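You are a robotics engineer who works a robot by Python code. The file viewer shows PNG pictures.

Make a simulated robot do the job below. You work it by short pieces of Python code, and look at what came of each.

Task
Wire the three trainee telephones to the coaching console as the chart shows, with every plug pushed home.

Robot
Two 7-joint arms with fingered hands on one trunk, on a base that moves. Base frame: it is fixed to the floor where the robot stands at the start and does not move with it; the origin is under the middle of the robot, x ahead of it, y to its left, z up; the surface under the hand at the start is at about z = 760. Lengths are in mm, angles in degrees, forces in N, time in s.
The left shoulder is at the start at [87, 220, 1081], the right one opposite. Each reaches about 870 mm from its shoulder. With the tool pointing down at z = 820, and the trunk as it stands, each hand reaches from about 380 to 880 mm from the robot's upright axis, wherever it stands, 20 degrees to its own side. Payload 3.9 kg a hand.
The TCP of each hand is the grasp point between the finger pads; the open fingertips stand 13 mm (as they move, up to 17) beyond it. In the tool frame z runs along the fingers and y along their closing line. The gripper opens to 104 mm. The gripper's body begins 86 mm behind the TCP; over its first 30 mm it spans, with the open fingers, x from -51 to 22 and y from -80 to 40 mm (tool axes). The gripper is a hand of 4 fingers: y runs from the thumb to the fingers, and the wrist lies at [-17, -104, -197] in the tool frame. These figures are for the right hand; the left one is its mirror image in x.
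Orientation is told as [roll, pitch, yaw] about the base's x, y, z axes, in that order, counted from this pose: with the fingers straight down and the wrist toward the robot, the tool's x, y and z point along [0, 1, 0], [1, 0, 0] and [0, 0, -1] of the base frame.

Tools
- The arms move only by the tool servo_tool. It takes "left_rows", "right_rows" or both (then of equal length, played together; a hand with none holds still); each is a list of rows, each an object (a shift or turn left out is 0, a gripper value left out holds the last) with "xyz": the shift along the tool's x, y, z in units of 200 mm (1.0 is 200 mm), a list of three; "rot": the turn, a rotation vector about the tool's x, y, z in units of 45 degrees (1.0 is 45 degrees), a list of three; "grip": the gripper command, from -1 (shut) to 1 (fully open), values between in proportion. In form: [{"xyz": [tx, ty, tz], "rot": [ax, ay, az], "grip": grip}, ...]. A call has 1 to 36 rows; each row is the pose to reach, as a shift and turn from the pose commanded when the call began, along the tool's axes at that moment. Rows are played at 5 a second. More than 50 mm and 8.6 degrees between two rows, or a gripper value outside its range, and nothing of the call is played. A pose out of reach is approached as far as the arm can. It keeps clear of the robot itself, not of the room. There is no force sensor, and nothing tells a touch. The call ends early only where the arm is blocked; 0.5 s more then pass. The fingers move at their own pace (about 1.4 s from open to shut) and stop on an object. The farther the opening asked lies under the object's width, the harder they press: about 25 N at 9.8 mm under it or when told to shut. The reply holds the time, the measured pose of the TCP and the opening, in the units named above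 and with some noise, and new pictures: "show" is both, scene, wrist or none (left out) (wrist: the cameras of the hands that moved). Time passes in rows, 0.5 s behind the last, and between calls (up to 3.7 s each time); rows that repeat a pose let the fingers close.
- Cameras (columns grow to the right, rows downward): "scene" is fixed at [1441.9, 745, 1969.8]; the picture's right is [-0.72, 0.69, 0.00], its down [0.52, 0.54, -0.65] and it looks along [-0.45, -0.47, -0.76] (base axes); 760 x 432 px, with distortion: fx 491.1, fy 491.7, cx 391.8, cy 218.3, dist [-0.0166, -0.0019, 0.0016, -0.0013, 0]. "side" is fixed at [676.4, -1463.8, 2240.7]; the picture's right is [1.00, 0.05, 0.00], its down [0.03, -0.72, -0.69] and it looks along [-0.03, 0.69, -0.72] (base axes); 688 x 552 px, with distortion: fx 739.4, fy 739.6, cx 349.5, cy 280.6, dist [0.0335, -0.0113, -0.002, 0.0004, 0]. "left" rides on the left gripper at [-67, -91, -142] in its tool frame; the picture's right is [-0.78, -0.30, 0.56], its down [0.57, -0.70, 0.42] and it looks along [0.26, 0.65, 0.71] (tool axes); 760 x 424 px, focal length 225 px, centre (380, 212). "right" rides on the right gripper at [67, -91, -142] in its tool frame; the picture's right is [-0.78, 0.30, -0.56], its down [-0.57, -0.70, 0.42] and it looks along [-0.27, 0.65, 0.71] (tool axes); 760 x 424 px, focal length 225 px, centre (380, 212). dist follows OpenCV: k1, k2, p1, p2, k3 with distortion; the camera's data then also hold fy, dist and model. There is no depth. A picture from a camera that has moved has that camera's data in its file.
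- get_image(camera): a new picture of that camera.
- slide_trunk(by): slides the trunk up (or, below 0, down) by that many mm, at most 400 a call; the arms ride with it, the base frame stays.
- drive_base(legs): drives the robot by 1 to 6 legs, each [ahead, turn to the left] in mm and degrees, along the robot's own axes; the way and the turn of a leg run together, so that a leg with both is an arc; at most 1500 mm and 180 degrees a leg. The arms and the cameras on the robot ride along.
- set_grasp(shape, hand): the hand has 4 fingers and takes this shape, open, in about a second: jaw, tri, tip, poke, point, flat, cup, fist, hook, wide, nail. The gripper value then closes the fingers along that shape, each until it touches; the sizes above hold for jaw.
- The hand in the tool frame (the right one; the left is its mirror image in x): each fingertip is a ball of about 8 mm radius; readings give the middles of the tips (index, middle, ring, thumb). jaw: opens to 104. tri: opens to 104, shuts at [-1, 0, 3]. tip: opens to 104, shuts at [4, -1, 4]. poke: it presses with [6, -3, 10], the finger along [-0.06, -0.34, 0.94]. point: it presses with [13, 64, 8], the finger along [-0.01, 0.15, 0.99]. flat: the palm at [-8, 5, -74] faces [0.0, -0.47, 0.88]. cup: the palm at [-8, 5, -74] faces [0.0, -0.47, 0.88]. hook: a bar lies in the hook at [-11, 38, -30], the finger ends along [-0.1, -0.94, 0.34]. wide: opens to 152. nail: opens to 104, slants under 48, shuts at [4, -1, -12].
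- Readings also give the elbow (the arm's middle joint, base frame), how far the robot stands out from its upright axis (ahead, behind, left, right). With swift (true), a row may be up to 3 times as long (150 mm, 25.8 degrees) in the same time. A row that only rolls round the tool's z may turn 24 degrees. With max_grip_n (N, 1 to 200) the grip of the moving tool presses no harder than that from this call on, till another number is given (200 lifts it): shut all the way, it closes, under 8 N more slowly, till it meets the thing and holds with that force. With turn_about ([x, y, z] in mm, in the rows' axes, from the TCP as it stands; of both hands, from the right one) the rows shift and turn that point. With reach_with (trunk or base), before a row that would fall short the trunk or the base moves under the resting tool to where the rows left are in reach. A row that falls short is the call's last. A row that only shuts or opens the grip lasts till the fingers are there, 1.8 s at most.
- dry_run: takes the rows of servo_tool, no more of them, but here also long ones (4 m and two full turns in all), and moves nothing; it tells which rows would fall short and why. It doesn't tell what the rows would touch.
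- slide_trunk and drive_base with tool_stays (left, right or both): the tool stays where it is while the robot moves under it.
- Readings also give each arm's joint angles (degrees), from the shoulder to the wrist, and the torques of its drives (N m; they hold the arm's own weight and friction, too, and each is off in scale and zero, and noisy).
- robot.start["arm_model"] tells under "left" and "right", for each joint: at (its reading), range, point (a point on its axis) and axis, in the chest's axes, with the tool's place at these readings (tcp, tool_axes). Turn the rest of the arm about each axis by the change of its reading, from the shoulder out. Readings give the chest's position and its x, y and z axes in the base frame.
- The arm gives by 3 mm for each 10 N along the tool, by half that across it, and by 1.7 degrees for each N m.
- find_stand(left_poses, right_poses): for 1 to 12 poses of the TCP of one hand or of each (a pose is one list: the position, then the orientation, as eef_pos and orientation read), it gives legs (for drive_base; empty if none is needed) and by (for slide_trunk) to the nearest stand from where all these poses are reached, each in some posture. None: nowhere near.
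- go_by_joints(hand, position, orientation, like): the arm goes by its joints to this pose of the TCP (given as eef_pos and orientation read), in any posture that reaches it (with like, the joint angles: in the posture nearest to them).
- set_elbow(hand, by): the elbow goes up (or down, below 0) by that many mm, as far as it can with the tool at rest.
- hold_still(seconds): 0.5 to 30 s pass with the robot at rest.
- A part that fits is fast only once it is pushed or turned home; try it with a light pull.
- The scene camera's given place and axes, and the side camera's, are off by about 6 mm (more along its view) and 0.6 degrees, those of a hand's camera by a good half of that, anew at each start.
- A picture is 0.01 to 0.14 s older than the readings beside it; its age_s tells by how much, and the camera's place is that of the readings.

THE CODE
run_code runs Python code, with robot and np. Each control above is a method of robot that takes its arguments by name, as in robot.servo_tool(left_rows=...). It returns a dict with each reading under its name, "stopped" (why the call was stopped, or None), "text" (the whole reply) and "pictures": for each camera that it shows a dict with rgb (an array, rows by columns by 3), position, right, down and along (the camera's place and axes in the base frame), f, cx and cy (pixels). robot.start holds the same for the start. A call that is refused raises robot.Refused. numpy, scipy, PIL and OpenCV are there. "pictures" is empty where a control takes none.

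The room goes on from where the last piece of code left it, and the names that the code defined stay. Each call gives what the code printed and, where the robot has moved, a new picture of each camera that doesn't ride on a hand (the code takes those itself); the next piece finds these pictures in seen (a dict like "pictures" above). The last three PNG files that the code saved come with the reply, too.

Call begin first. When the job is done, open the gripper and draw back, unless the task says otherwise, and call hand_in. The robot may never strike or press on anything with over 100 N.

Request:
begin()

```text
The code runs in /workdir/runs/start0.
t: 0.0
left_eef_pos: [563.1, 155.8, 1035.6]
left_orientation: [0.0, 0.0, 0.0]
left_finger_gap: 103.5
left_shape: jaw
left_fingertips: [[-12.0, 59.0, 3.3], [10.5, 59.8, 4.0], [35.1, 59.9, 0.3], [-0.8, -59.4, 0.7]]
left_joint angles: [56.2, 53.9, -26.9, 122.3, 55.7, -105.2, 57.7]
left_joint torques: [14.16, 5.23, 7.28, 0.55, -1.25, 0.43, 0.04]
left_elbow: [299.0, 407.4, 1023.5]
right_eef_pos: [551.8, -251.3, 1096.9]
right_orientation: [0.0, 0.1, 0.1]
right_finger_gap: 103.6
right_shape: jaw
right_fingertips: [[11.8, 59.5, 3.2], [-10.9, 59.9, 4.7], [-35.2, 59.4, 0.1], [-0.6, -60.5, 0.8]]
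right_joint angles: [69.3, 83.3, -32.8, 98.6, -97.3, 88.6, -148.5]
right_joint torques: [12.45, 6.34, 7.62, -1.41, 0.29, -0.71, 0.14]
right_elbow: [224.4, -468.7, 1142.4]
trunk travel left (down, up): [-525.0, 415.0]
robot x, y, heading: [2.0, 1.1, 0.1]
stands out: [639.0, 235.0, 485.0, 542.0]
chest position: [0.2, -0.1, 1072.2]
chest axes: [[1.0, 0.0, -0.0002], [0.0, 1.0, 0.0], [0.0002, 0.0, 1.0]]
at 0 s; pictures: scene, side
```

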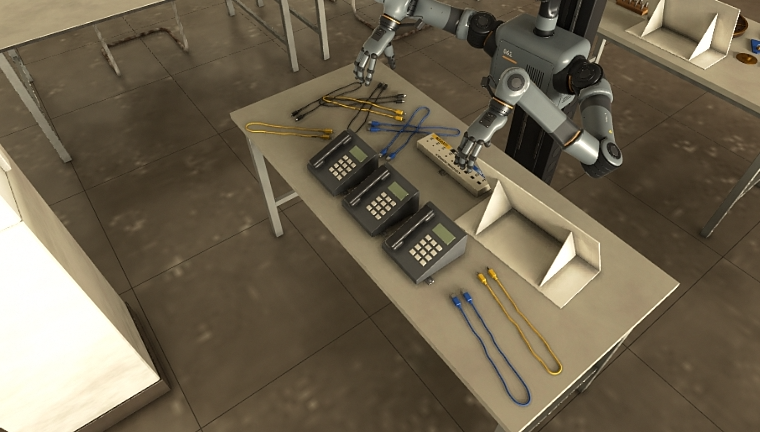

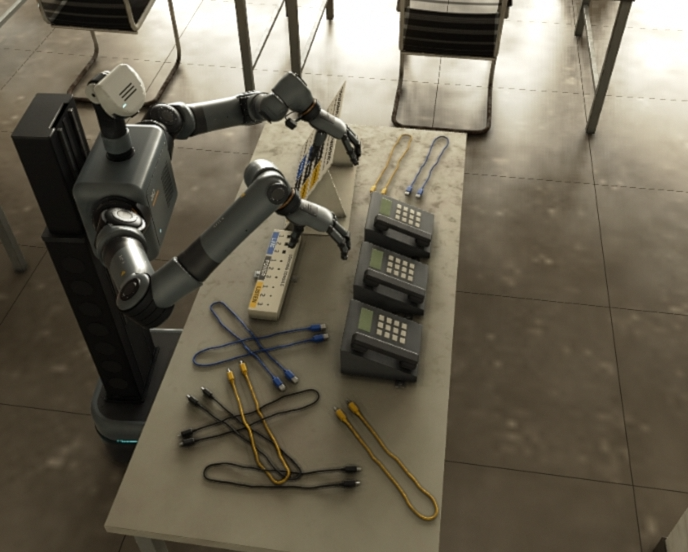

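```python
from PIL import Image
import cv2, json
print(robot.start.keys())
print(robot.start["arm_model"])
for c in ["left","right","scene","side"]:
    r=robot.get_image(camera=c)
    p=r["pictures"][c]
    print(c,{k:v for k,v in p.items() if k!='rgb'})
    im=Image.fromarray(p["rgb"])
    if c in("left","right"):
        im.resize((im.width*2,im.height*2),Image.LANCZOS).save(c+".png")
print(r["text"])
```

```text
dict_keys(['stopped', 'text', 't', 'left_eef_pos', 'left_orientation', 'left_finger_gap', 'left_shape', 'left_fingertips', 'left_joint angles', 'left_joint torques', 'left_elbow', 'right_eef_pos', 'right_orientation', 'right_finger_gap', 'right_shape', 'right_fingertips', 'right_joint angles', 'right_joint torques', 'right_elbow', 'trunk travel left (down, up)', 'robot x, y, heading', 'stands out', 'chest position', 'chest axes', 'pictures', 'arm_model'])
{'left': {'at': [56.22, 53.92, -26.87, 122.26, 55.71, -105.21, 57.7], 'range': [[-66.0, 170.0], [-23.0, 147.0], [-147.0, 147.0], [2.0, 144.0], [-164.0, 164.0], [-115.0, 115.0], [-172.0, 172.0]], 'point': [[69.8, 153.6, 0.1], [86.9, 220.4, 8.8], [144.7, 281.4, -12.8], [301.0, 408.2, -49.5], [356.9, 328.7, 8.2], [457.3, 172.5, 160.0], [490.4, 172.5, 116.1]], 'axis': [[0.0001, -0.9554, -0.2955], [0.5559, -0.2456, 0.7941], [-0.6661, -0.7031, 0.2489], [0.1923, -0.4843, -0.8535], [-0.2538, 0.8156, -0.52], [-0.6749, -0.5344, -0.5088], [-0.602, 0.0001, 0.7985]], 'slides': [False, False, False, False, False, False, False], 'tcp': [561.8, 155.7, -36.5], 'tool_axes': [[0.0, 1.0, -0.0001], [1.0, 0.0, 0.0003], [0.0003, -0.0001, -1.0]]}, 'right': {'at': [69.29, 83.27, -32.81, 98.56, -97.27, 88.58, -148.54], 'range': [[-66.0, 170.0], [-23.0, 147.0], [-147.0, 147.0], [2.0, 144.0], [-164.0, 164.0], [-115.0, 115.0], [-172.0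, 172.0]], 'point': [[69.8, -153.5, 0.1], [89.0, -219.1, 12.8], [121.9, -298.5, 24.3], [221.3, -472.2, 66.8], [311.7, -440.5, 126.8], [447.2, -266.9, 221.8], [480.3, -266.9, 177.9]], 'axis': [[-0.0001, -0.9553, 0.2956], [-0.3535, -0.2765, -0.8937], [0.3793, -0.9157, 0.1333], [-0.5272, -0.0955, 0.8443], [0.6955, 0.5224, 0.4934], [-0.4176, 0.8526, -0.3142], [0.6018, 0.0004, -0.7987]], 'slides': [False, False, False, False, False, False, False], 'tcp': [551.6, -250.1, 25.3], 'tool_axes': [[-0.0009, 1.0, -0.0002], [1.0, 0.0009, 0.0], [0.0, -0.0002, -1.0]]}}
left {'position': array([ 470.8,   89.2, 1179. ]), 'right': array([-0.2951, -0.7759, -0.5576]), 'down': array([-0.7027,  0.5716, -0.4236]), 'along': array([ 0.6475,  0.2668, -0.7139]), 'f': 224.7, 'cx': 380.0, 'cy': 212.0, 'age_s': 0.03}
right {'position': array([ 461.2, -182.8, 1240.7]), 'right': array([ 0.297 , -0.7758,  0.5568]), 'down': array([-0.701 , -0.5731, -0.4244]), 'along': array([ 0.6484, -0.2642, -0.714 ]), 'f': 224.7, 'cx': 380.0, 'cy': 212.0, 'age_s': 0.026}
scene {'position': array([1441.9,  745. , 1969.8]), 'right': array([-0.72 ,  0.694,  0.   ]), 'down': array([ 0.5246,  0.5442, -0.6547]), 'along': array([-0.4543, -0.4714, -0.7559]), 'f': 491.1, 'cx': 391.8, 'cy': 218.3, 'fy': 491.7, 'dist': array([-0.0166, -0.0019,  0.0016, -0.0013,  0.    ]), 'model': 'radial', 'age_s': 0.052}
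side {'position': array([  676.4, -1463.8,  2240.7]), 'right': array([0.999 , 0.0452, 0.    ]), 'down': array([ 0.0325, -0.7183, -0.695 ]), 'along': array([-0.0314,  0.6942, -0.7191]), 'f': 739.4, 'cx': 349.5, 'cy': 280.6, 'fy': 739.6, 'dist': array([ 0.0335, -0.0113, -0.002 ,  0.0004,  0.    ]), 'model': 'radial', 'age_s': 0.031}
taken
at 0 s; pictures: left.png, right.png
```

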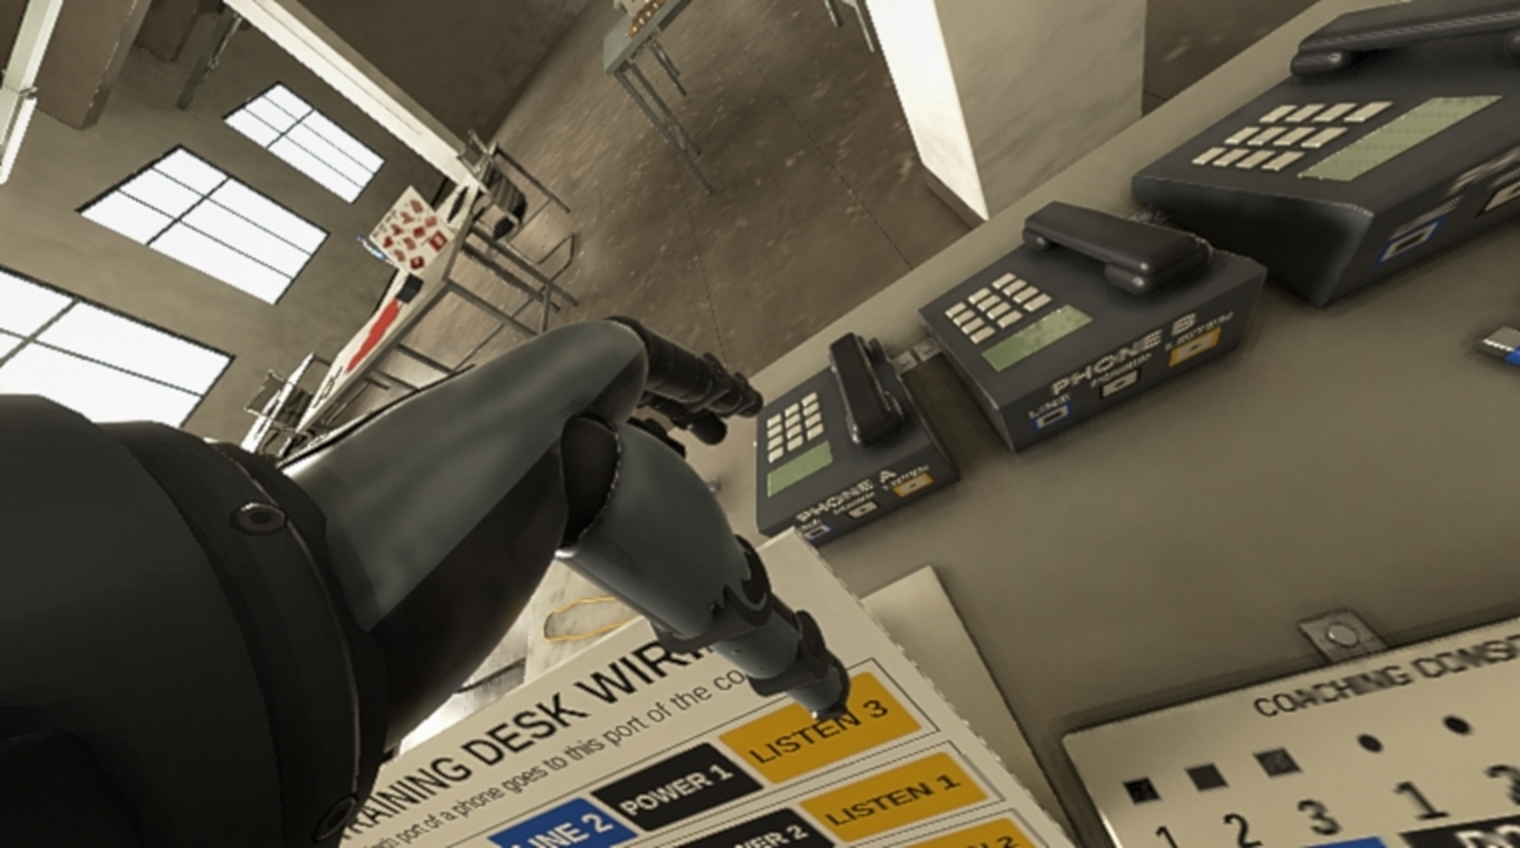

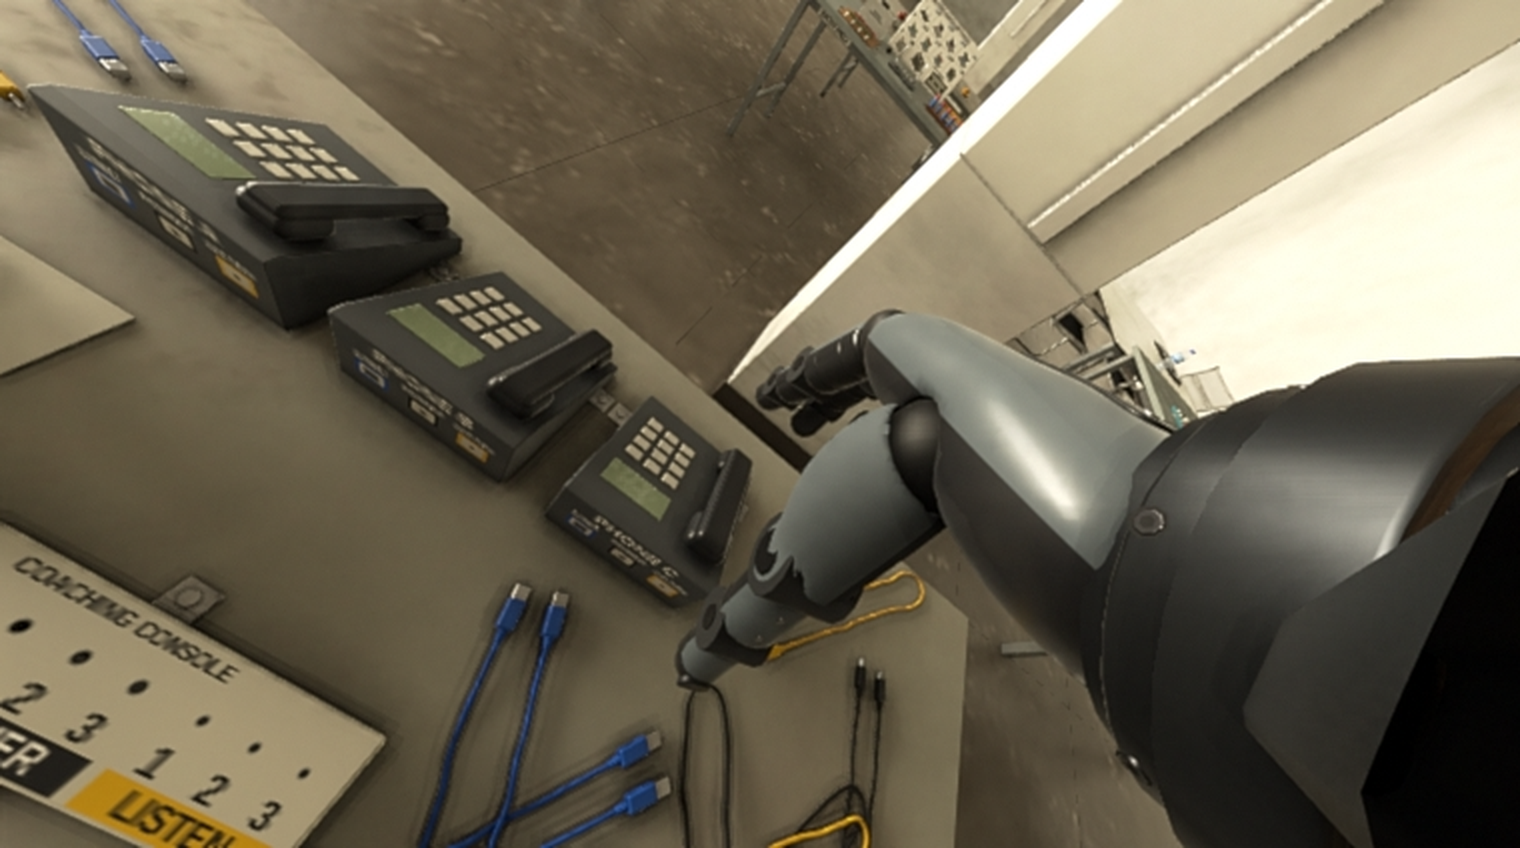

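```python
import numpy as np, cv2, time
from scipy.spatial.transform import Rotation as Rot
from PIL import Image, ImageDraw
np.set_printoptions(precision=2,suppress=True,linewidth=160)
R0=np.array([[0,1,0],[1,0,0],[0,0,-1.]]).T
def ori2R(o): return Rot.from_euler('xyz',o,degrees=True).as_matrix()@R0
def R2ori(R): return Rot.from_matrix(R@R0.T).as_euler('xyz',degrees=True)
def camR(p):
    M=np.array([p['right'],p['down'],p['along']],float)
    u,s,vt=np.linalg.svd(M); return u@vt
def proj(p,P):
    P=np.asarray(P,float); sh=P.shape[:-1]
    Q=(P.reshape(-1,3)-p['position'])@camR(p).T
    x=Q[:,0]/Q[:,2]; y=Q[:,1]/Q[:,2]
    if 'dist' in p:
        k1,k2,p1,p2,k3=p['dist']; r2=x*x+y*y
        d=1+k1*r2+k2*r2**2+k3*r2**3
        x,y=x*d+2*p1*x*y+p2*(r2+2*x*x), y*d+p1*(r2+2*y*y)+2*p2*x*y
    uv=np.stack([p['f']*x+p['cx'],p.get('fy',p['f'])*y+p['cy']],-1)
    uv[Q[:,2]<=0]=-1e4
    return uv.reshape(sh+(2,))
def ray(p,uv):
    x=(uv[0]-p['cx'])/p['f']; y=(uv[1]-p['cy'])/p.get('fy',p['f'])
    if 'dist' in p:
        K=np.array([[p['f'],0,p['cx']],[0,p.get('fy',p['f']),p['cy']],[0,0,1]])
        x,y=cv2.undistortPoints(np.array([[uv]],float),K,np.array(p['dist']))[0,0]
    d=camR(p).T@np.array([x,y,1.]); return d/np.linalg.norm(d)
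def onz(p,uv,z):
    d=ray(p,uv); return p['position']+d*(z-p['position'][2])/d[2]
def tri(obs):
    A=np.zeros((3,3)); b=np.zeros(3)
    for p,uv in obs:
        d=ray(p,uv); M=np.eye(3)-np.outer(d,d); A+=M; b+=M@p['position']
    X=np.linalg.solve(A,b)
    return X,[np.round(proj(p,X)-uv,1).tolist() for p,uv in obs]
def rect(p,O,U,V,ur,vr,s,interp=cv2.INTER_CUBIC):
    # image col -> along U from ur[0] to ur[1]; row -> along V from vr[0] to vr[1]; s px/mm
    nu=int(abs(ur[1]-ur[0])*s); nv=int(abs(vr[1]-vr[0])*s)
    u=ur[0]+np.sign(ur[1]-ur[0])*np.arange(nu)/s; v=vr[0]+np.sign(vr[1]-vr[0])*np.arange(nv)/s
    P=np.asarray(O,float)+u[None,:,None]*np.asarray(U,float)+v[:,None,None]*np.asarray(V,float)
    uv=proj(p,P).astype(np.float32)
    return cv2.remap(p['rgb'],uv[...,0],uv[...,1],interp)
def grid(im,ur,vr,s,step,col=(0,255,255),lines=True):
    im=Image.fromarray(im); d=ImageDraw.Draw(im,'RGBA')
    for k in np.arange(np.ceil(min(ur)/step)*step,max(ur),step):
        c=abs(k-ur[0])*s
        d.line([(c,0),(c,im.height if lines else 12)],fill=col+(70 if lines else 255,)); d.text((c+2,2),"%g"%k,fill=(255,255,0))
    for k in np.arange(np.ceil(min(vr)/step)*step,max(vr),step):
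        c=abs(k-vr[0])*s
        d.line([(0,c),(im.width if lines else 12,c)],fill=col+(70 if lines else 255,)); d.text((2,c+2),"%g"%k,fill=(255,255,0))
    return im
def topmap(p,xr,yr,z,s,step=50,gam=1.0,lines=True):
    # up = +x, left = +y
    ur=(max(yr),min(yr)); vr=(max(xr),min(xr))
    im=rect(p,[0,0,z],[0,1,0],[1,0,0],ur,vr,s)
    if gam!=1: im=(255*(im/255.)**gam).astype(np.uint8)
    return grid(im,ur,vr,s,step,lines=lines)
def pic(c): return robot.get_image(camera=c)["pictures"][c]
P0={c:pic(c) for c in ["left","right","scene","side"]}
topmap(P0['scene'],(200,1000),(-900,850),760,1.0).save('a.png')
topmap(P0['side'],(200,1000),(-900,850),760,1.0).save('b.png')
```

```text
at 0 s; pictures: a.png, b.png
```

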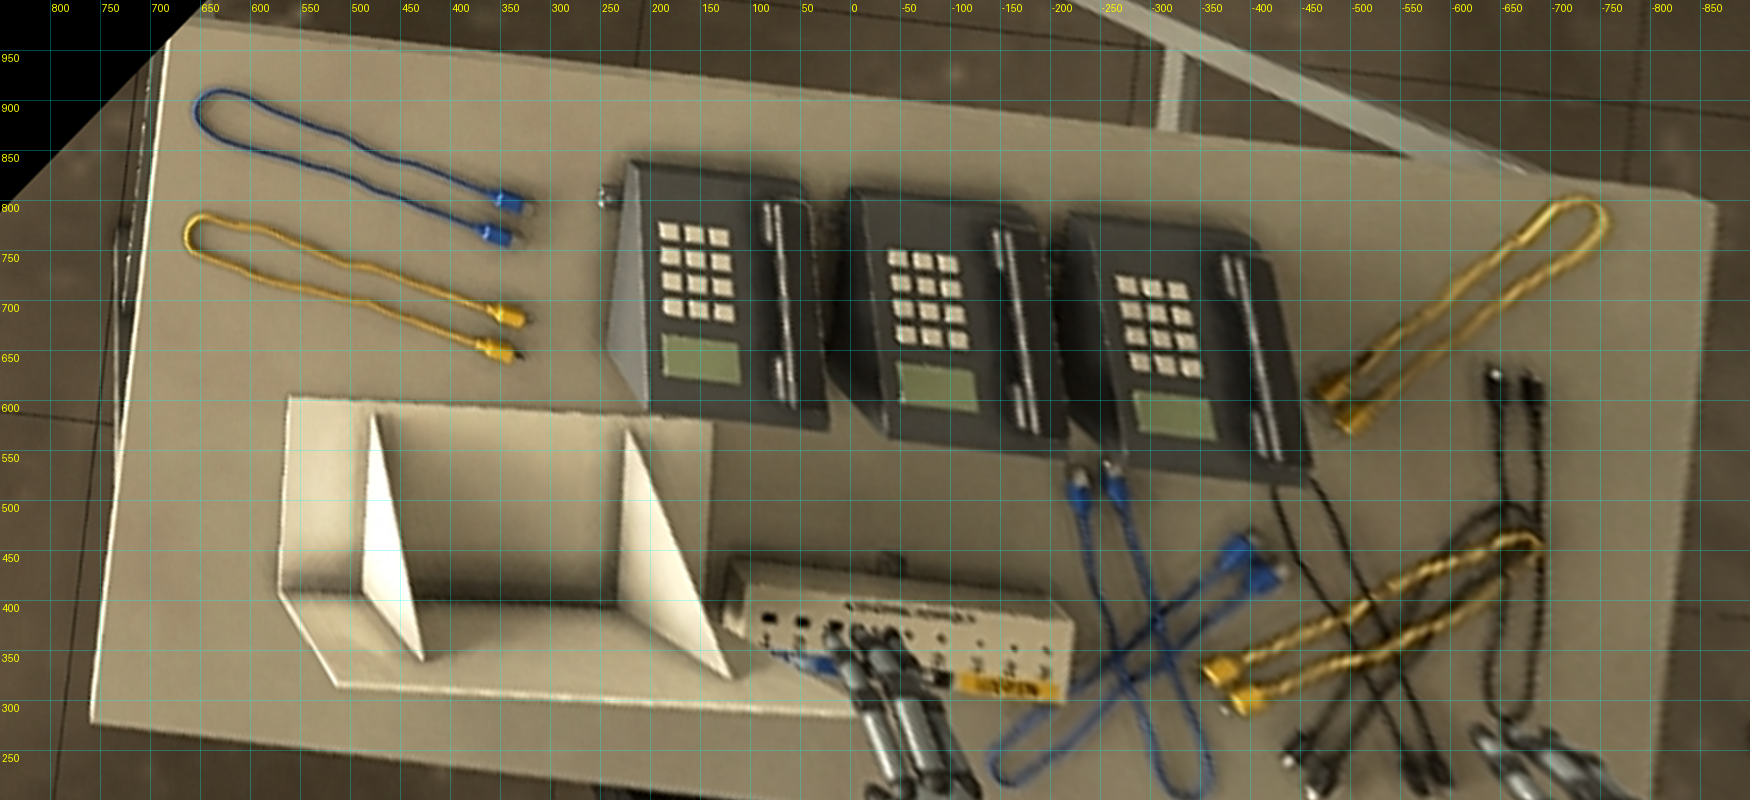

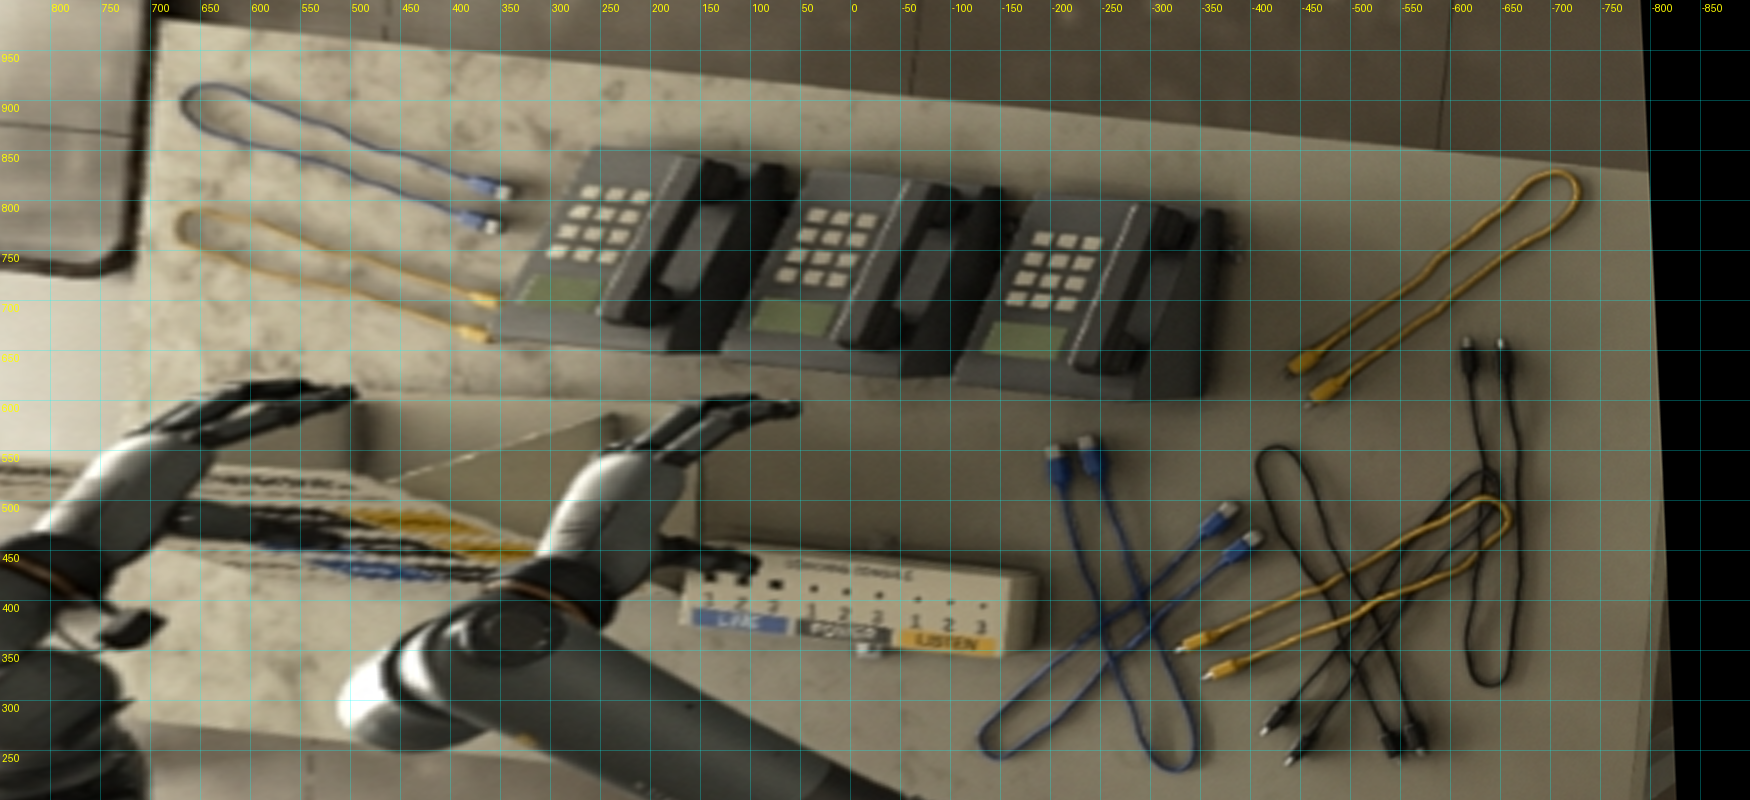

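```python
t0=time.time()
for i in range(5):
    r=robot.hold_still(seconds=0.5)
    print(r['t'],r['right_eef_pos'],r['right_orientation'],r['left_eef_pos'],r['left_orientation'],r['right_joint torques'],r['right_joint angles'],r['robot x, y, heading'])
print(time.time()-t0)
for i in range(3):
    t0=time.time();p=pic('right');print(time.time()-t0,p['position'],p['along'],p['right'])
for sh in ['tri','nail','tip']:
    r=robot.set_grasp(shape=sh,hand='right')
    print(sh,r['right_fingertips'],r['right_finger_gap'])
    for g in [0,-0.5,-0.75,-1]:
        r=robot.servo_tool(right_rows=[{'grip':g}])
        print('  ',g,r['right_fingertips'],r['right_finger_gap'])
p=pic('right');Image.fromarray(p['rgb']).resize((1520,848),Image.LANCZOS).save('a.png')
```

```text
0.5 [551.8, -251.3, 1096.9] [0.0, 0.1, 0.1] [563.2, 155.8, 1035.7] [0.0, 0.0, 0.0] [12.46, 6.36, 7.58, -1.49, 0.3, -0.71, 0.15] [69.3, 83.3, -32.8, 98.6, -97.3, 88.6, -148.5] [2.0, 1.1, 0.1]
1.0 [551.8, -251.3, 1096.9] [0.0, 0.1, 0.1] [563.1, 155.8, 1035.7] [0.0, 0.0, 0.0] [12.44, 6.36, 7.66, -1.38, 0.3, -0.69, 0.13] [69.3, 83.3, -32.8, 98.6, -97.3, 88.6, -148.5] [2.0, 1.1, 0.1]
1.5 [551.8, -251.3, 1097.0] [0.0, 0.1, 0.1] [563.1, 155.8, 1035.6] [0.0, 0.0, 0.0] [12.4, 6.36, 7.63, -1.41, 0.3, -0.7, 0.15] [69.3, 83.3, -32.8, 98.6, -97.3, 88.6, -148.5] [2.0, 1.1, 0.1]
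2.0 [551.8, -251.3, 1096.9] [0.0, 0.1, 0.1] [563.1, 155.8, 1035.6] [0.0, 0.0, 0.0] [12.44, 6.37, 7.66, -1.48, 0.3, -0.69, 0.14] [69.3, 83.3, -32.8, 98.6, -97.3, 88.6, -148.5] [2.0, 1.1, 0.1]
2.5 [551.8, -251.3, 1097.0] [0.0, 0.1, 0.1] [563.1, 155.8, 1035.6] [0.0, 0.0, 0.0] [12.4, 6.38, 7.68, -1.47, 0.31, -0.68, 0.14] [69.3, 83.3, -32.8, 98.6, -97.3, 88.6, -148.5] [2.0, 1.1, 0.1]
2.204033374786377
1.171065092086792 [ 461.2 -182.8 1240.7] [ 0.65 -0.26 -0.71] [ 0.3  -0.78  0.56]
0.8688998222351074 [ 461.2 -182.8 1240.7] [ 0.65 -0.26 -0.71] [ 0.3  -0.78  0.56]
0.8229529857635498 [ 461.2 -182.8 1240.7] [ 0.65 -0.26 -0.71] [ 0.3  -0.78  0.56]
tri [[11.8, 59.5, 3.2], [-10.9, 59.9, 4.7], [-30.0, -7.8, -50.5], [-0.6, -60.5, 0.8]] 104.1
   0 [[10.1, 32.9, 3.9], [-11.0, 33.5, 4.3], [-30.3, -7.4, -53.9], [0.1, -33.5, 3.3]] 51.3
   -0.5 [[8.7, 20.3, 3.0], [-10.0, 21.4, 3.8], [-30.3, -7.4, -53.9], [0.5, -20.8, 1.9]] 26.0
   -0.75 [[7.6, 11.9, 3.2], [-11.5, 12.1, 3.1], [-29.0, -7.6, -57.1], [1.0, -8.5, 0.7]] 14.2
   -1 [[6.9, 5.2, 4.2], [-11.5, 2.0, 1.1], [-29.6, -6.8, -55.9], [0.3, -2.9, 2.2]] 0.2
nail [[12.5, 55.8, 3.5], [-11.3, -4.7, -42.5], [-30.6, -7.9, -54.3], [-1.8, -56.4, 1.4]] 92.4
   0 [[9.5, 30.2, -10.0], [-10.3, -3.4, -45.9], [-30.6, -7.9, -54.3], [1.1, -32.3, -10.9]] 51.1
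   -0.5 [[9.0, 20.1, -11.8], [-10.3, -3.4, -45.9], [-30.6, -7.9, -54.3], [0.6, -21.9, -13.1]] 26.4
   -0.75 [[8.4, 13.7, -11.5], [-10.3, -3.4, -45.9], [-30.6, -7.9, -54.3], [1.1, -16.8, -13.7]] 13.3
   -1 [[6.0, 3.8, -10.8], [-10.8, -3.1, -45.4], [-30.6, -7.9, -54.3], [-0.5, -7.8, -12.4]] 0.3
tip [[11.3, 54.8, 3.9], [-10.7, -4.3, -45.3], [-30.1, -8.2, -54.2], [-0.3, -55.9, 2.6]] 91.4
   0 [[9.7, 32.9, 3.9], [-10.7, -4.3, -45.3], [-29.7, -7.3, -53.0], [0.0, -34.9, 2.3]] 51.5
   -0.5 [[8.1, 16.6, 4.8], [-10.7, -4.3, -45.3], [-29.7, -7.3, -53.0], [0.0, -19.8, 2.4]] 24.2
   -0.75 [[7.9, 8.7, 3.4], [-11.7, -4.3, -48.0], [-29.7, -7.1, -55.5], [-0.3, -11.7, 2.0]] 13.3
   -1 [[6.7, 3.7, 3.3], [-11.4, -2.9, -47.6], [-29.3, -7.0, -55.9], [-1.3, -3.9, 2.8]] 0.0
at 21 s; pictures: scene, side, a.png
```

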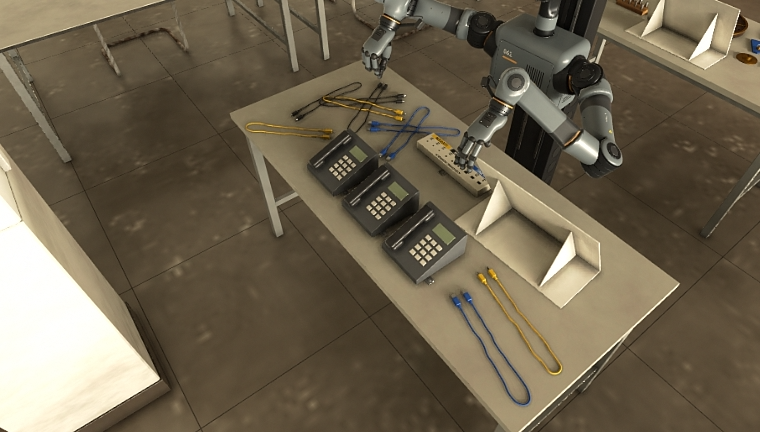

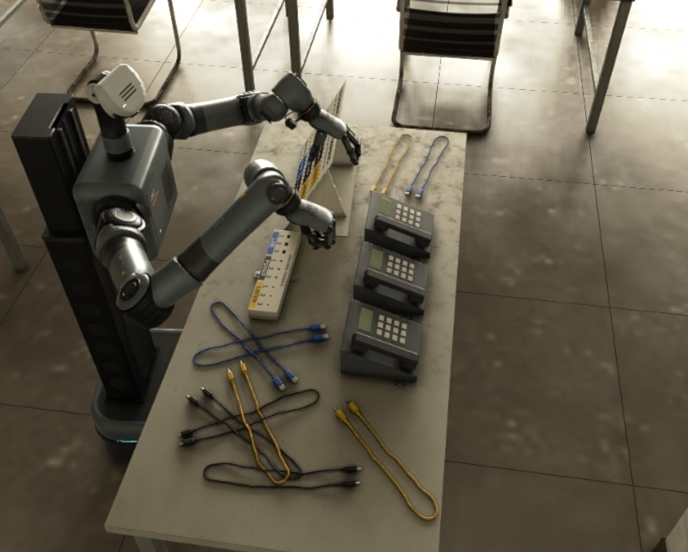

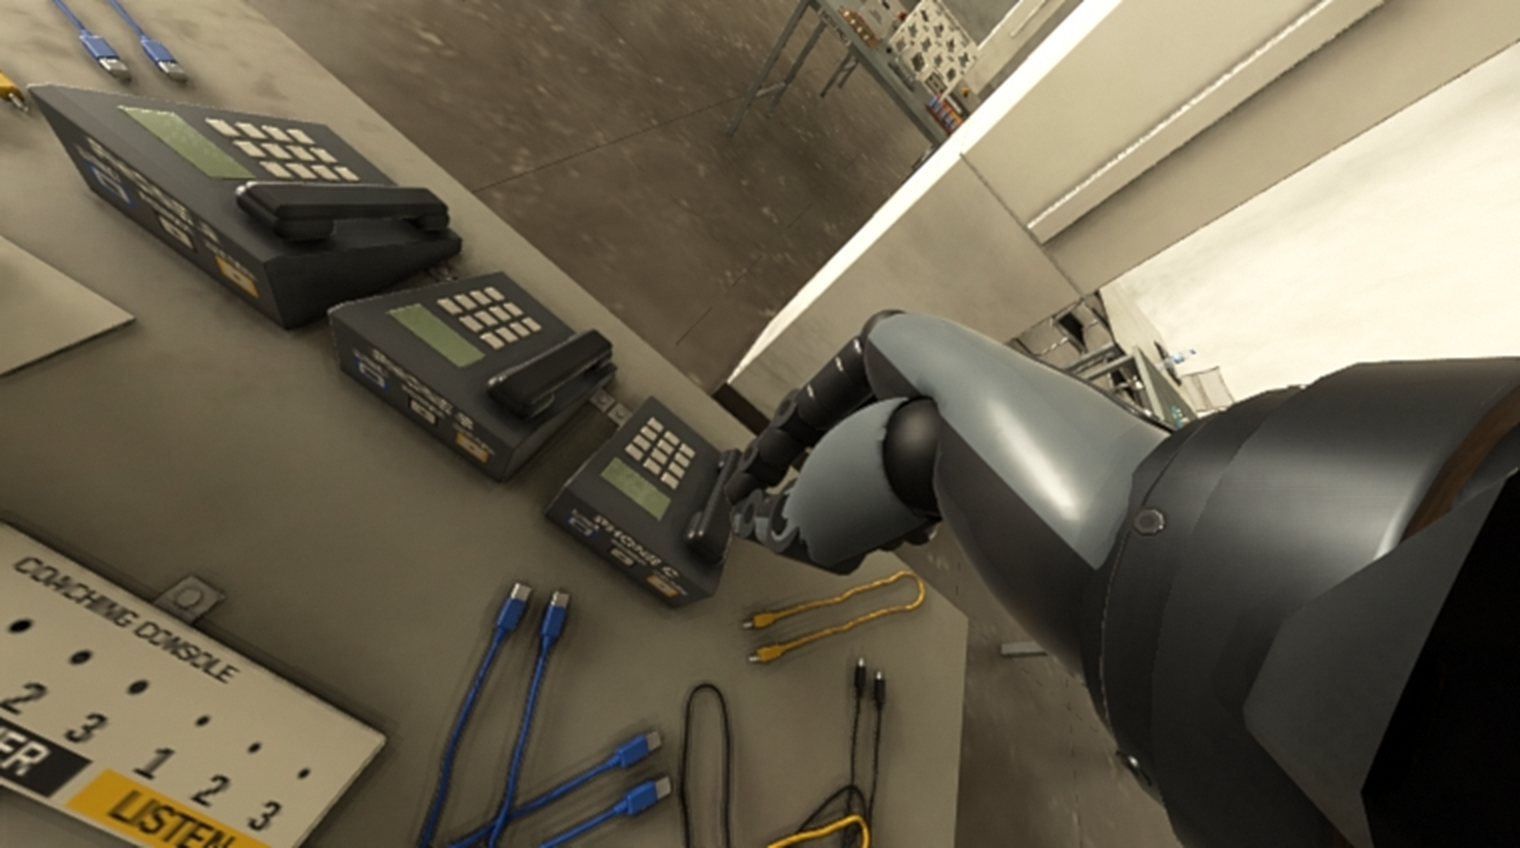

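```python
AM=robot.start['arm_model']
def fk(h,q,full=False):
    m=AM[h]; T=np.eye(4); pts=[]; axs=[]
    for i in range(7):
        a=np.array(m['axis'][i]);a=a/np.linalg.norm(a); p=np.array(m['point'][i])
        pts.append(T[:3,:3]@p+T[:3,3]); axs.append(T[:3,:3]@a)
        R=Rot.from_rotvec(a*np.radians(q[i]-m['at'][i])).as_matrix()
        Ti=np.eye(4);Ti[:3,:3]=R;Ti[:3,3]=p-R@p; T=T@Ti
    P=T[:3,:3]@np.array(m['tcp'])+T[:3,3]; R=T[:3,:3]@np.array(m['tool_axes']).T
    if full: return P,R,np.array(pts),np.array(axs)
    return P,R
def crop(p,u0,v0,u1,v1,s,step=10,gam=1.0):
    rgb=p['rgb'] if isinstance(p,dict) else p
    uu=u0+np.arange(int((u1-u0)*s))/s; vv=v0+np.arange(int((v1-v0)*s))/s
    U,V=np.meshgrid(uu.astype(np.float32),vv.astype(np.float32))
    im=cv2.remap(rgb,U,V,cv2.INTER_CUBIC)
    if gam!=1: im=(255*(im/255.)**gam).astype(np.uint8)
    return grid(im,(u0,u1),(v0,v1),s,step,lines=False)
crop(P0['scene'],400,100,620,320,5,20).save('a.png')
crop(P0['side'],230,60,450,330,4,20).save('b.png')
for h in ['left','right']:
    print(fk(h,robot.start[h+'_joint angles'],True)[2])
```

```text
[[ 69.8  153.6    0.1 ]
 [ 86.9  220.4    8.79]
 [144.7  281.39 -12.84]
 [301.01 408.15 -49.65]
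 [356.86 328.58   8.01]
 [457.18 172.25 159.72]
 [490.27 172.23 115.82]]
[[  69.8  -153.5     0.1 ]
 [  89.   -219.1    12.8 ]
 [ 121.86 -298.51   24.33]
 [ 221.18 -472.24   66.9 ]
 [ 311.54 -440.5   126.93]
 [ 446.97 -266.83  221.89]
 [ 480.09 -266.87  178.01]]
at 21 s; pictures: a.png, b.png
```

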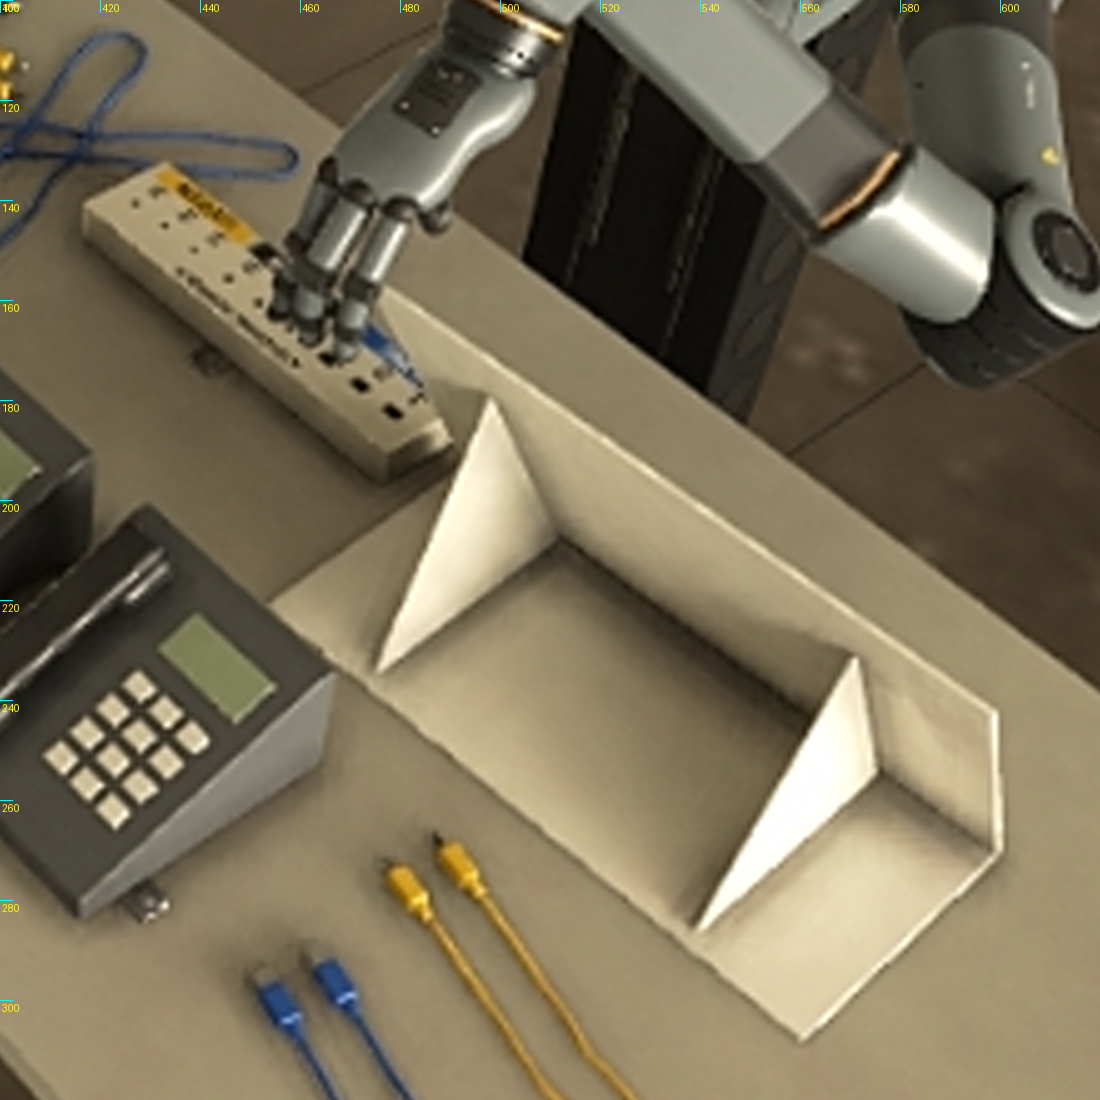

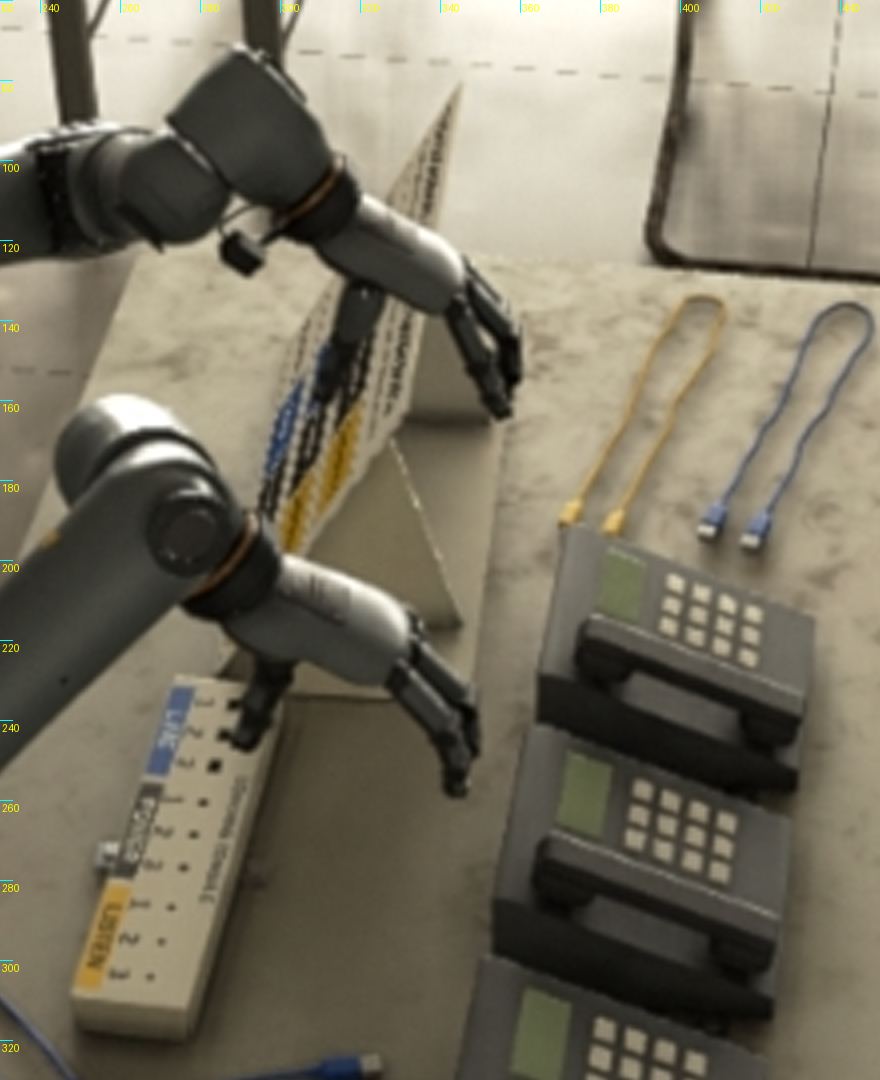

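```python
S,D,L,Rr=P0['scene'],P0['side'],P0['left'],P0['right']
print('chart TL',tri([(S,(599.5,242.3)),(D,(345.3,80.5))]))
print('chart TR',tri([(S,(472.5,156)),(L,(795/2,528/2))]))
print('stand corner',tri([(S,(454,221)),(L,(933/2,567/2)),(Rr,(134/2,319/2))]))
print('A top back left',tri([(S,(467,235)),(D,(372,191))]))
print('A top back right',tri([(S,(429,200.5)),(Rr,(268/2,261/2))]))
print('console far right',tri([(S,(416.5,141)),(Rr,(385/2,740/2)),(D,(278,311))]))
print('console far left',tri([(S,(475,189)),(L,(1063/2,735/2))]))
STATE={}
def upd(r):
    for k,v in r.items():
        if k not in('pictures','text'): STATE[k]=v
    return r
upd(robot.hold_still(seconds=0.5))
def meas(h): return np.array(STATE[h+'_eef_pos'],float),ori2R(STATE[h+'_orientation'])
CMD={h:meas(h) for h in ['left','right']}
print(CMD)
print(robot.dry_run(left_rows=[{'xyz':[0,0,-0.5]}])['text'])
```

```text
chart TL (array([ 568.88,  564.9 , 1028.31]), [[-1.4, 0.9], [-0.9, -0.9]])
chart TR (array([ 550.11,  149.  , 1030.75]), [[-0.5, -0.1], [-0.8, 1.5]])
stand corner (array([590.92, 143.78, 771.72]), [[-1.3, 0.7], [1.1, -1.5], [-8.5, -0.9]])
A top back left (array([662.38, 247.73, 854.56]), [[-1.1, 0.7], [-1.0, -0.7]])
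A top back right (array([645.82,  78.08, 860.8 ]), [[-1.4, 0.1], [-4.5, -0.6]])
console far right (array([ 429.23, -188.26,  803.81]), [[-2.3, 1.3], [-3.3, 4.0], [-1.1, -1.9]])
console far left (array([461.93, 124.43, 815.49]), [[0.5, 0.0], [0.5, -1.5]])
{'left': (array([ 563.1,  155.8, 1035.6]), array([[ 0.,  1.,  0.],
       [ 1.,  0.,  0.],
       [ 0.,  0., -1.]])), 'right': (array([ 551.8, -251.3, 1097. ]), array([[-0.,  1., -0.],
       [ 1.,  0., -0.],
       [-0., -0., -1.]]))}
every row is in reach
left fingertips at the last pose, as now bent (base frame): [[621.0, 144.0, 1133.0], [622.0, 167.0, 1132.0], [622.0, 191.0, 1136.0], [502.0, 156.0, 1135.0]]
at 22 s; pictures: scene, side
```

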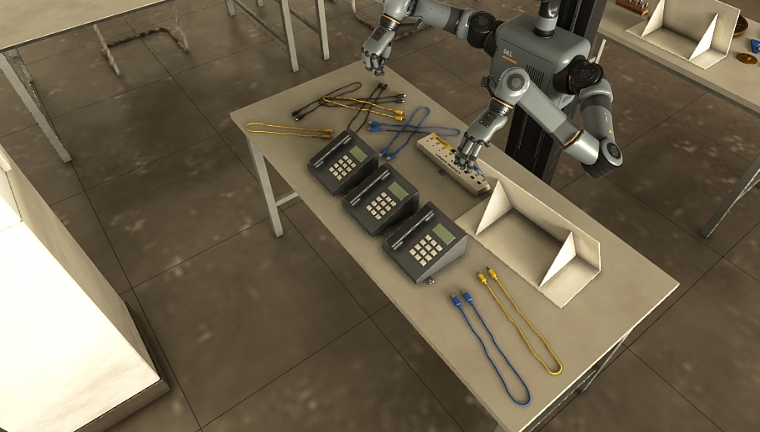

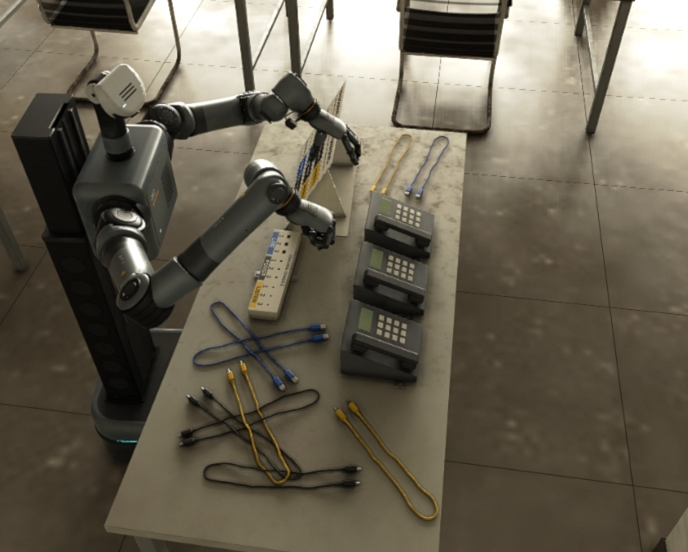

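```python
def rows_to(h,wps,step=35,astep=7.5,grip=None,start=None):
    P0_,R0_=start if start is not None else CMD[h]
    out=[];Pa,Ra=P0_,R0_
    for Pb,Rb in wps:
        Pb=np.array(Pb,float)
        rv=Rot.from_matrix(Ra.T@Rb).as_rotvec()
        n=int(max(1,np.ceil(np.linalg.norm(Pb-Pa)/step-1e-6),np.ceil(np.degrees(np.linalg.norm(rv))/astep-1e-6)))
        for i in range(1,n+1):
            out.append((Pa+(Pb-Pa)*i/n,Ra@Rot.from_rotvec(rv*i/n).as_matrix()))
        Pa,Ra=Pb,Rb
    return out
def mkrows(h,poses,grip=None):
    Pc,Rc=CMD[h]; rows=[]
    for P,R in poses:
        row={'xyz':(Rc.T@(P-Pc)/200).tolist(),'rot':(np.degrees(Rot.from_matrix(Rc.T@R).as_rotvec())/45).tolist()}
        if grip is not None: row['grip']=float(grip)
        rows.append(row)
    return rows
def perr(h):
    P,R=meas(h); return P-CMD[h][0], np.degrees(Rot.from_matrix(R@CMD[h][1].T).as_rotvec())
def play(h,poses,grip=None,verbose=True,**kw):
    i=0
    while i<len(poses):
        ch=poses[i:i+36]
        # keep the total turn of one call under 170 deg
        for j,(P,R) in enumerate(ch):
            if np.degrees(Rot.from_matrix(CMD[h][1].T@R).magnitude())>165: ch=ch[:j];break
        r=upd(robot.servo_tool(**{h+'_rows':mkrows(h,ch,grip)},**kw))
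        i+=len(ch); CMD[h]=ch[-1]
        e,a=perr(h)
        if r['stopped'] or np.linalg.norm(e)>15 or np.linalg.norm(a)>6:
            print('!! STOP',r['stopped'],e,a); print(r['text'][:700]); CMD[h]=meas(h); raise RuntimeError('stopped')
    if verbose: print(h,'at',STATE[h+'_eef_pos'],STATE[h+'_orientation'],'err',e,a,'q',STATE[h+'_joint angles'],'gap',STATE[h+'_finger_gap'])
    return r
def move(h,P=None,R=None,step=35,astep=7.5,grip=None,verbose=True,**kw):
    P=CMD[h][0] if P is None else P; R=CMD[h][1] if R is None else R
    return play(h,rows_to(h,[(P,R)],step,astep),grip,verbose,**kw)
def rel(h,d,**kw): return move(h,CMD[h][0]+np.array(d,float),**kw)
def dry(h,wps):
    poses=rows_to(h,wps,step=1e4,astep=60)
    t=robot.dry_run(**{h+'_rows':mkrows(h,poses)})['text']; print(t.split('\n')[0] if t.startswith('every') else t); return t.startswith('every')
def sync(hs=('left','right')):
    for h in hs: CMD[h]=meas(h)
def grip(h,g,n=1,**kw):
    r=upd(robot.servo_tool(**{h+'_rows':[{'grip':float(g)}]*n},**kw)); return r[h+'_finger_gap']
def G(mm): return mm/52.-1
ALL=[]
def snap(c,n=1,keep=True):
    r=robot.get_image(camera=c); p=r['pictures'][c]
    if n>1:
        acc=p['rgb'].astype(float)
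        for i in range(n-1): acc+=robot.get_image(camera=c)['pictures'][c]['rgb']
        p['rgb']=np.round(acc/n).astype(np.uint8)
    p['cam']=c; p['state']={k:v for k,v in STATE.items()}; p['id']=len(ALL)
    if keep: ALL.append(p)
    return p
def show(p,name,s=2,gam=1.0):
    im=p['rgb']
    if gam!=1: im=(255*(im/255.)**gam).astype(np.uint8)
    im=Image.fromarray(im); im.resize((int(im.width*s),int(im.height*s)),Image.LANCZOS).save(name)
rel('left',[0,0,110])
upd(robot.set_grasp(shape='tip',hand='left')); grip('left',-0.9)
dry('left',[([430,260,1150],ori2R([0,0,0]))])
```

```text
left at [561.6, 155.6, 1146.1] [0.1, 0.1, 0.0] err [-1.5 -0.2  0.5] [ 0.1  0.1 -0. ] q [81.0, 64.8, -37.2, 112.6, 75.7, -102.7, 59.2] gap 103.5
every row is in reach
at 27 s; pictures: scene, side
```

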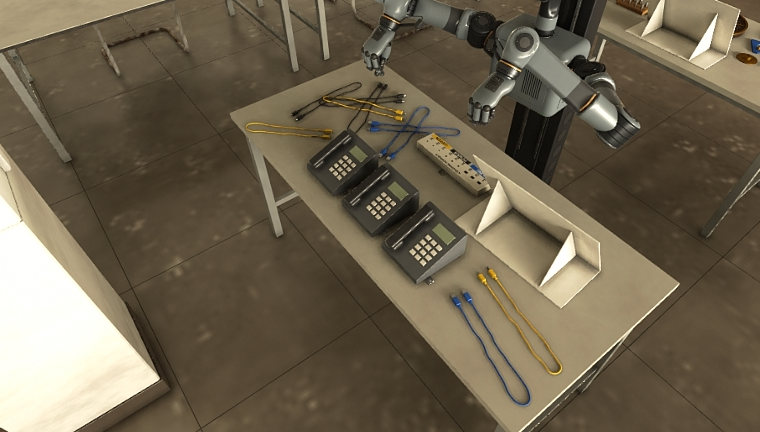

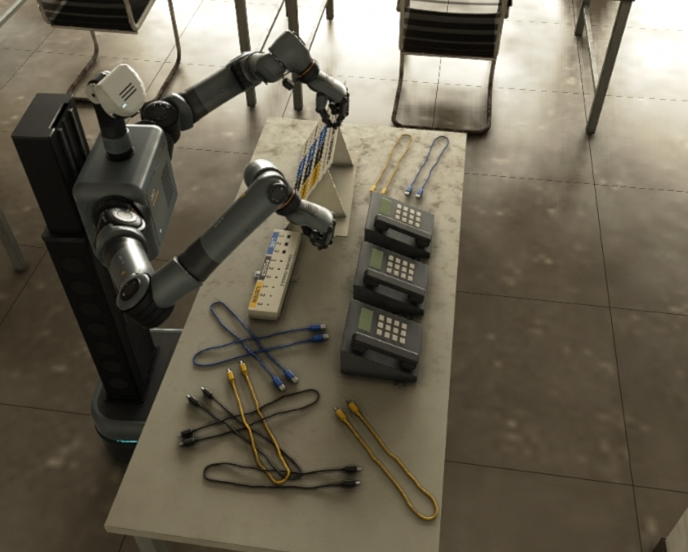

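```python
move('left',[470,480,1130],ori2R([0,0,15]))
p=snap('left',2); show(p,'a.png')
TL=np.array([568.9,564.9,1028.3]);TR=np.array([550.1,149,1030.7]);BL=np.array([415,572,765.])
U=(TR-TL)/np.linalg.norm(TR-TL);V=(BL-TL);V-=U*(V@U);V/=np.linalg.norm(V)
Image.fromarray(rect(p,TL,U,V,(-30,450),(-30,340),2.5)).save('b.png')
```

```text
left at [469.4, 479.4, 1130.5] [0.1, 0.2, 14.9] err [-0.6 -0.6  0.5] [ 0.05  0.22 -0.1 ] q [49.4, 131.5, -32.7, 112.3, 112.3, -65.3, 28.7] gap 6.1
at 29 s; pictures: scene, side, a.png, b.png
```

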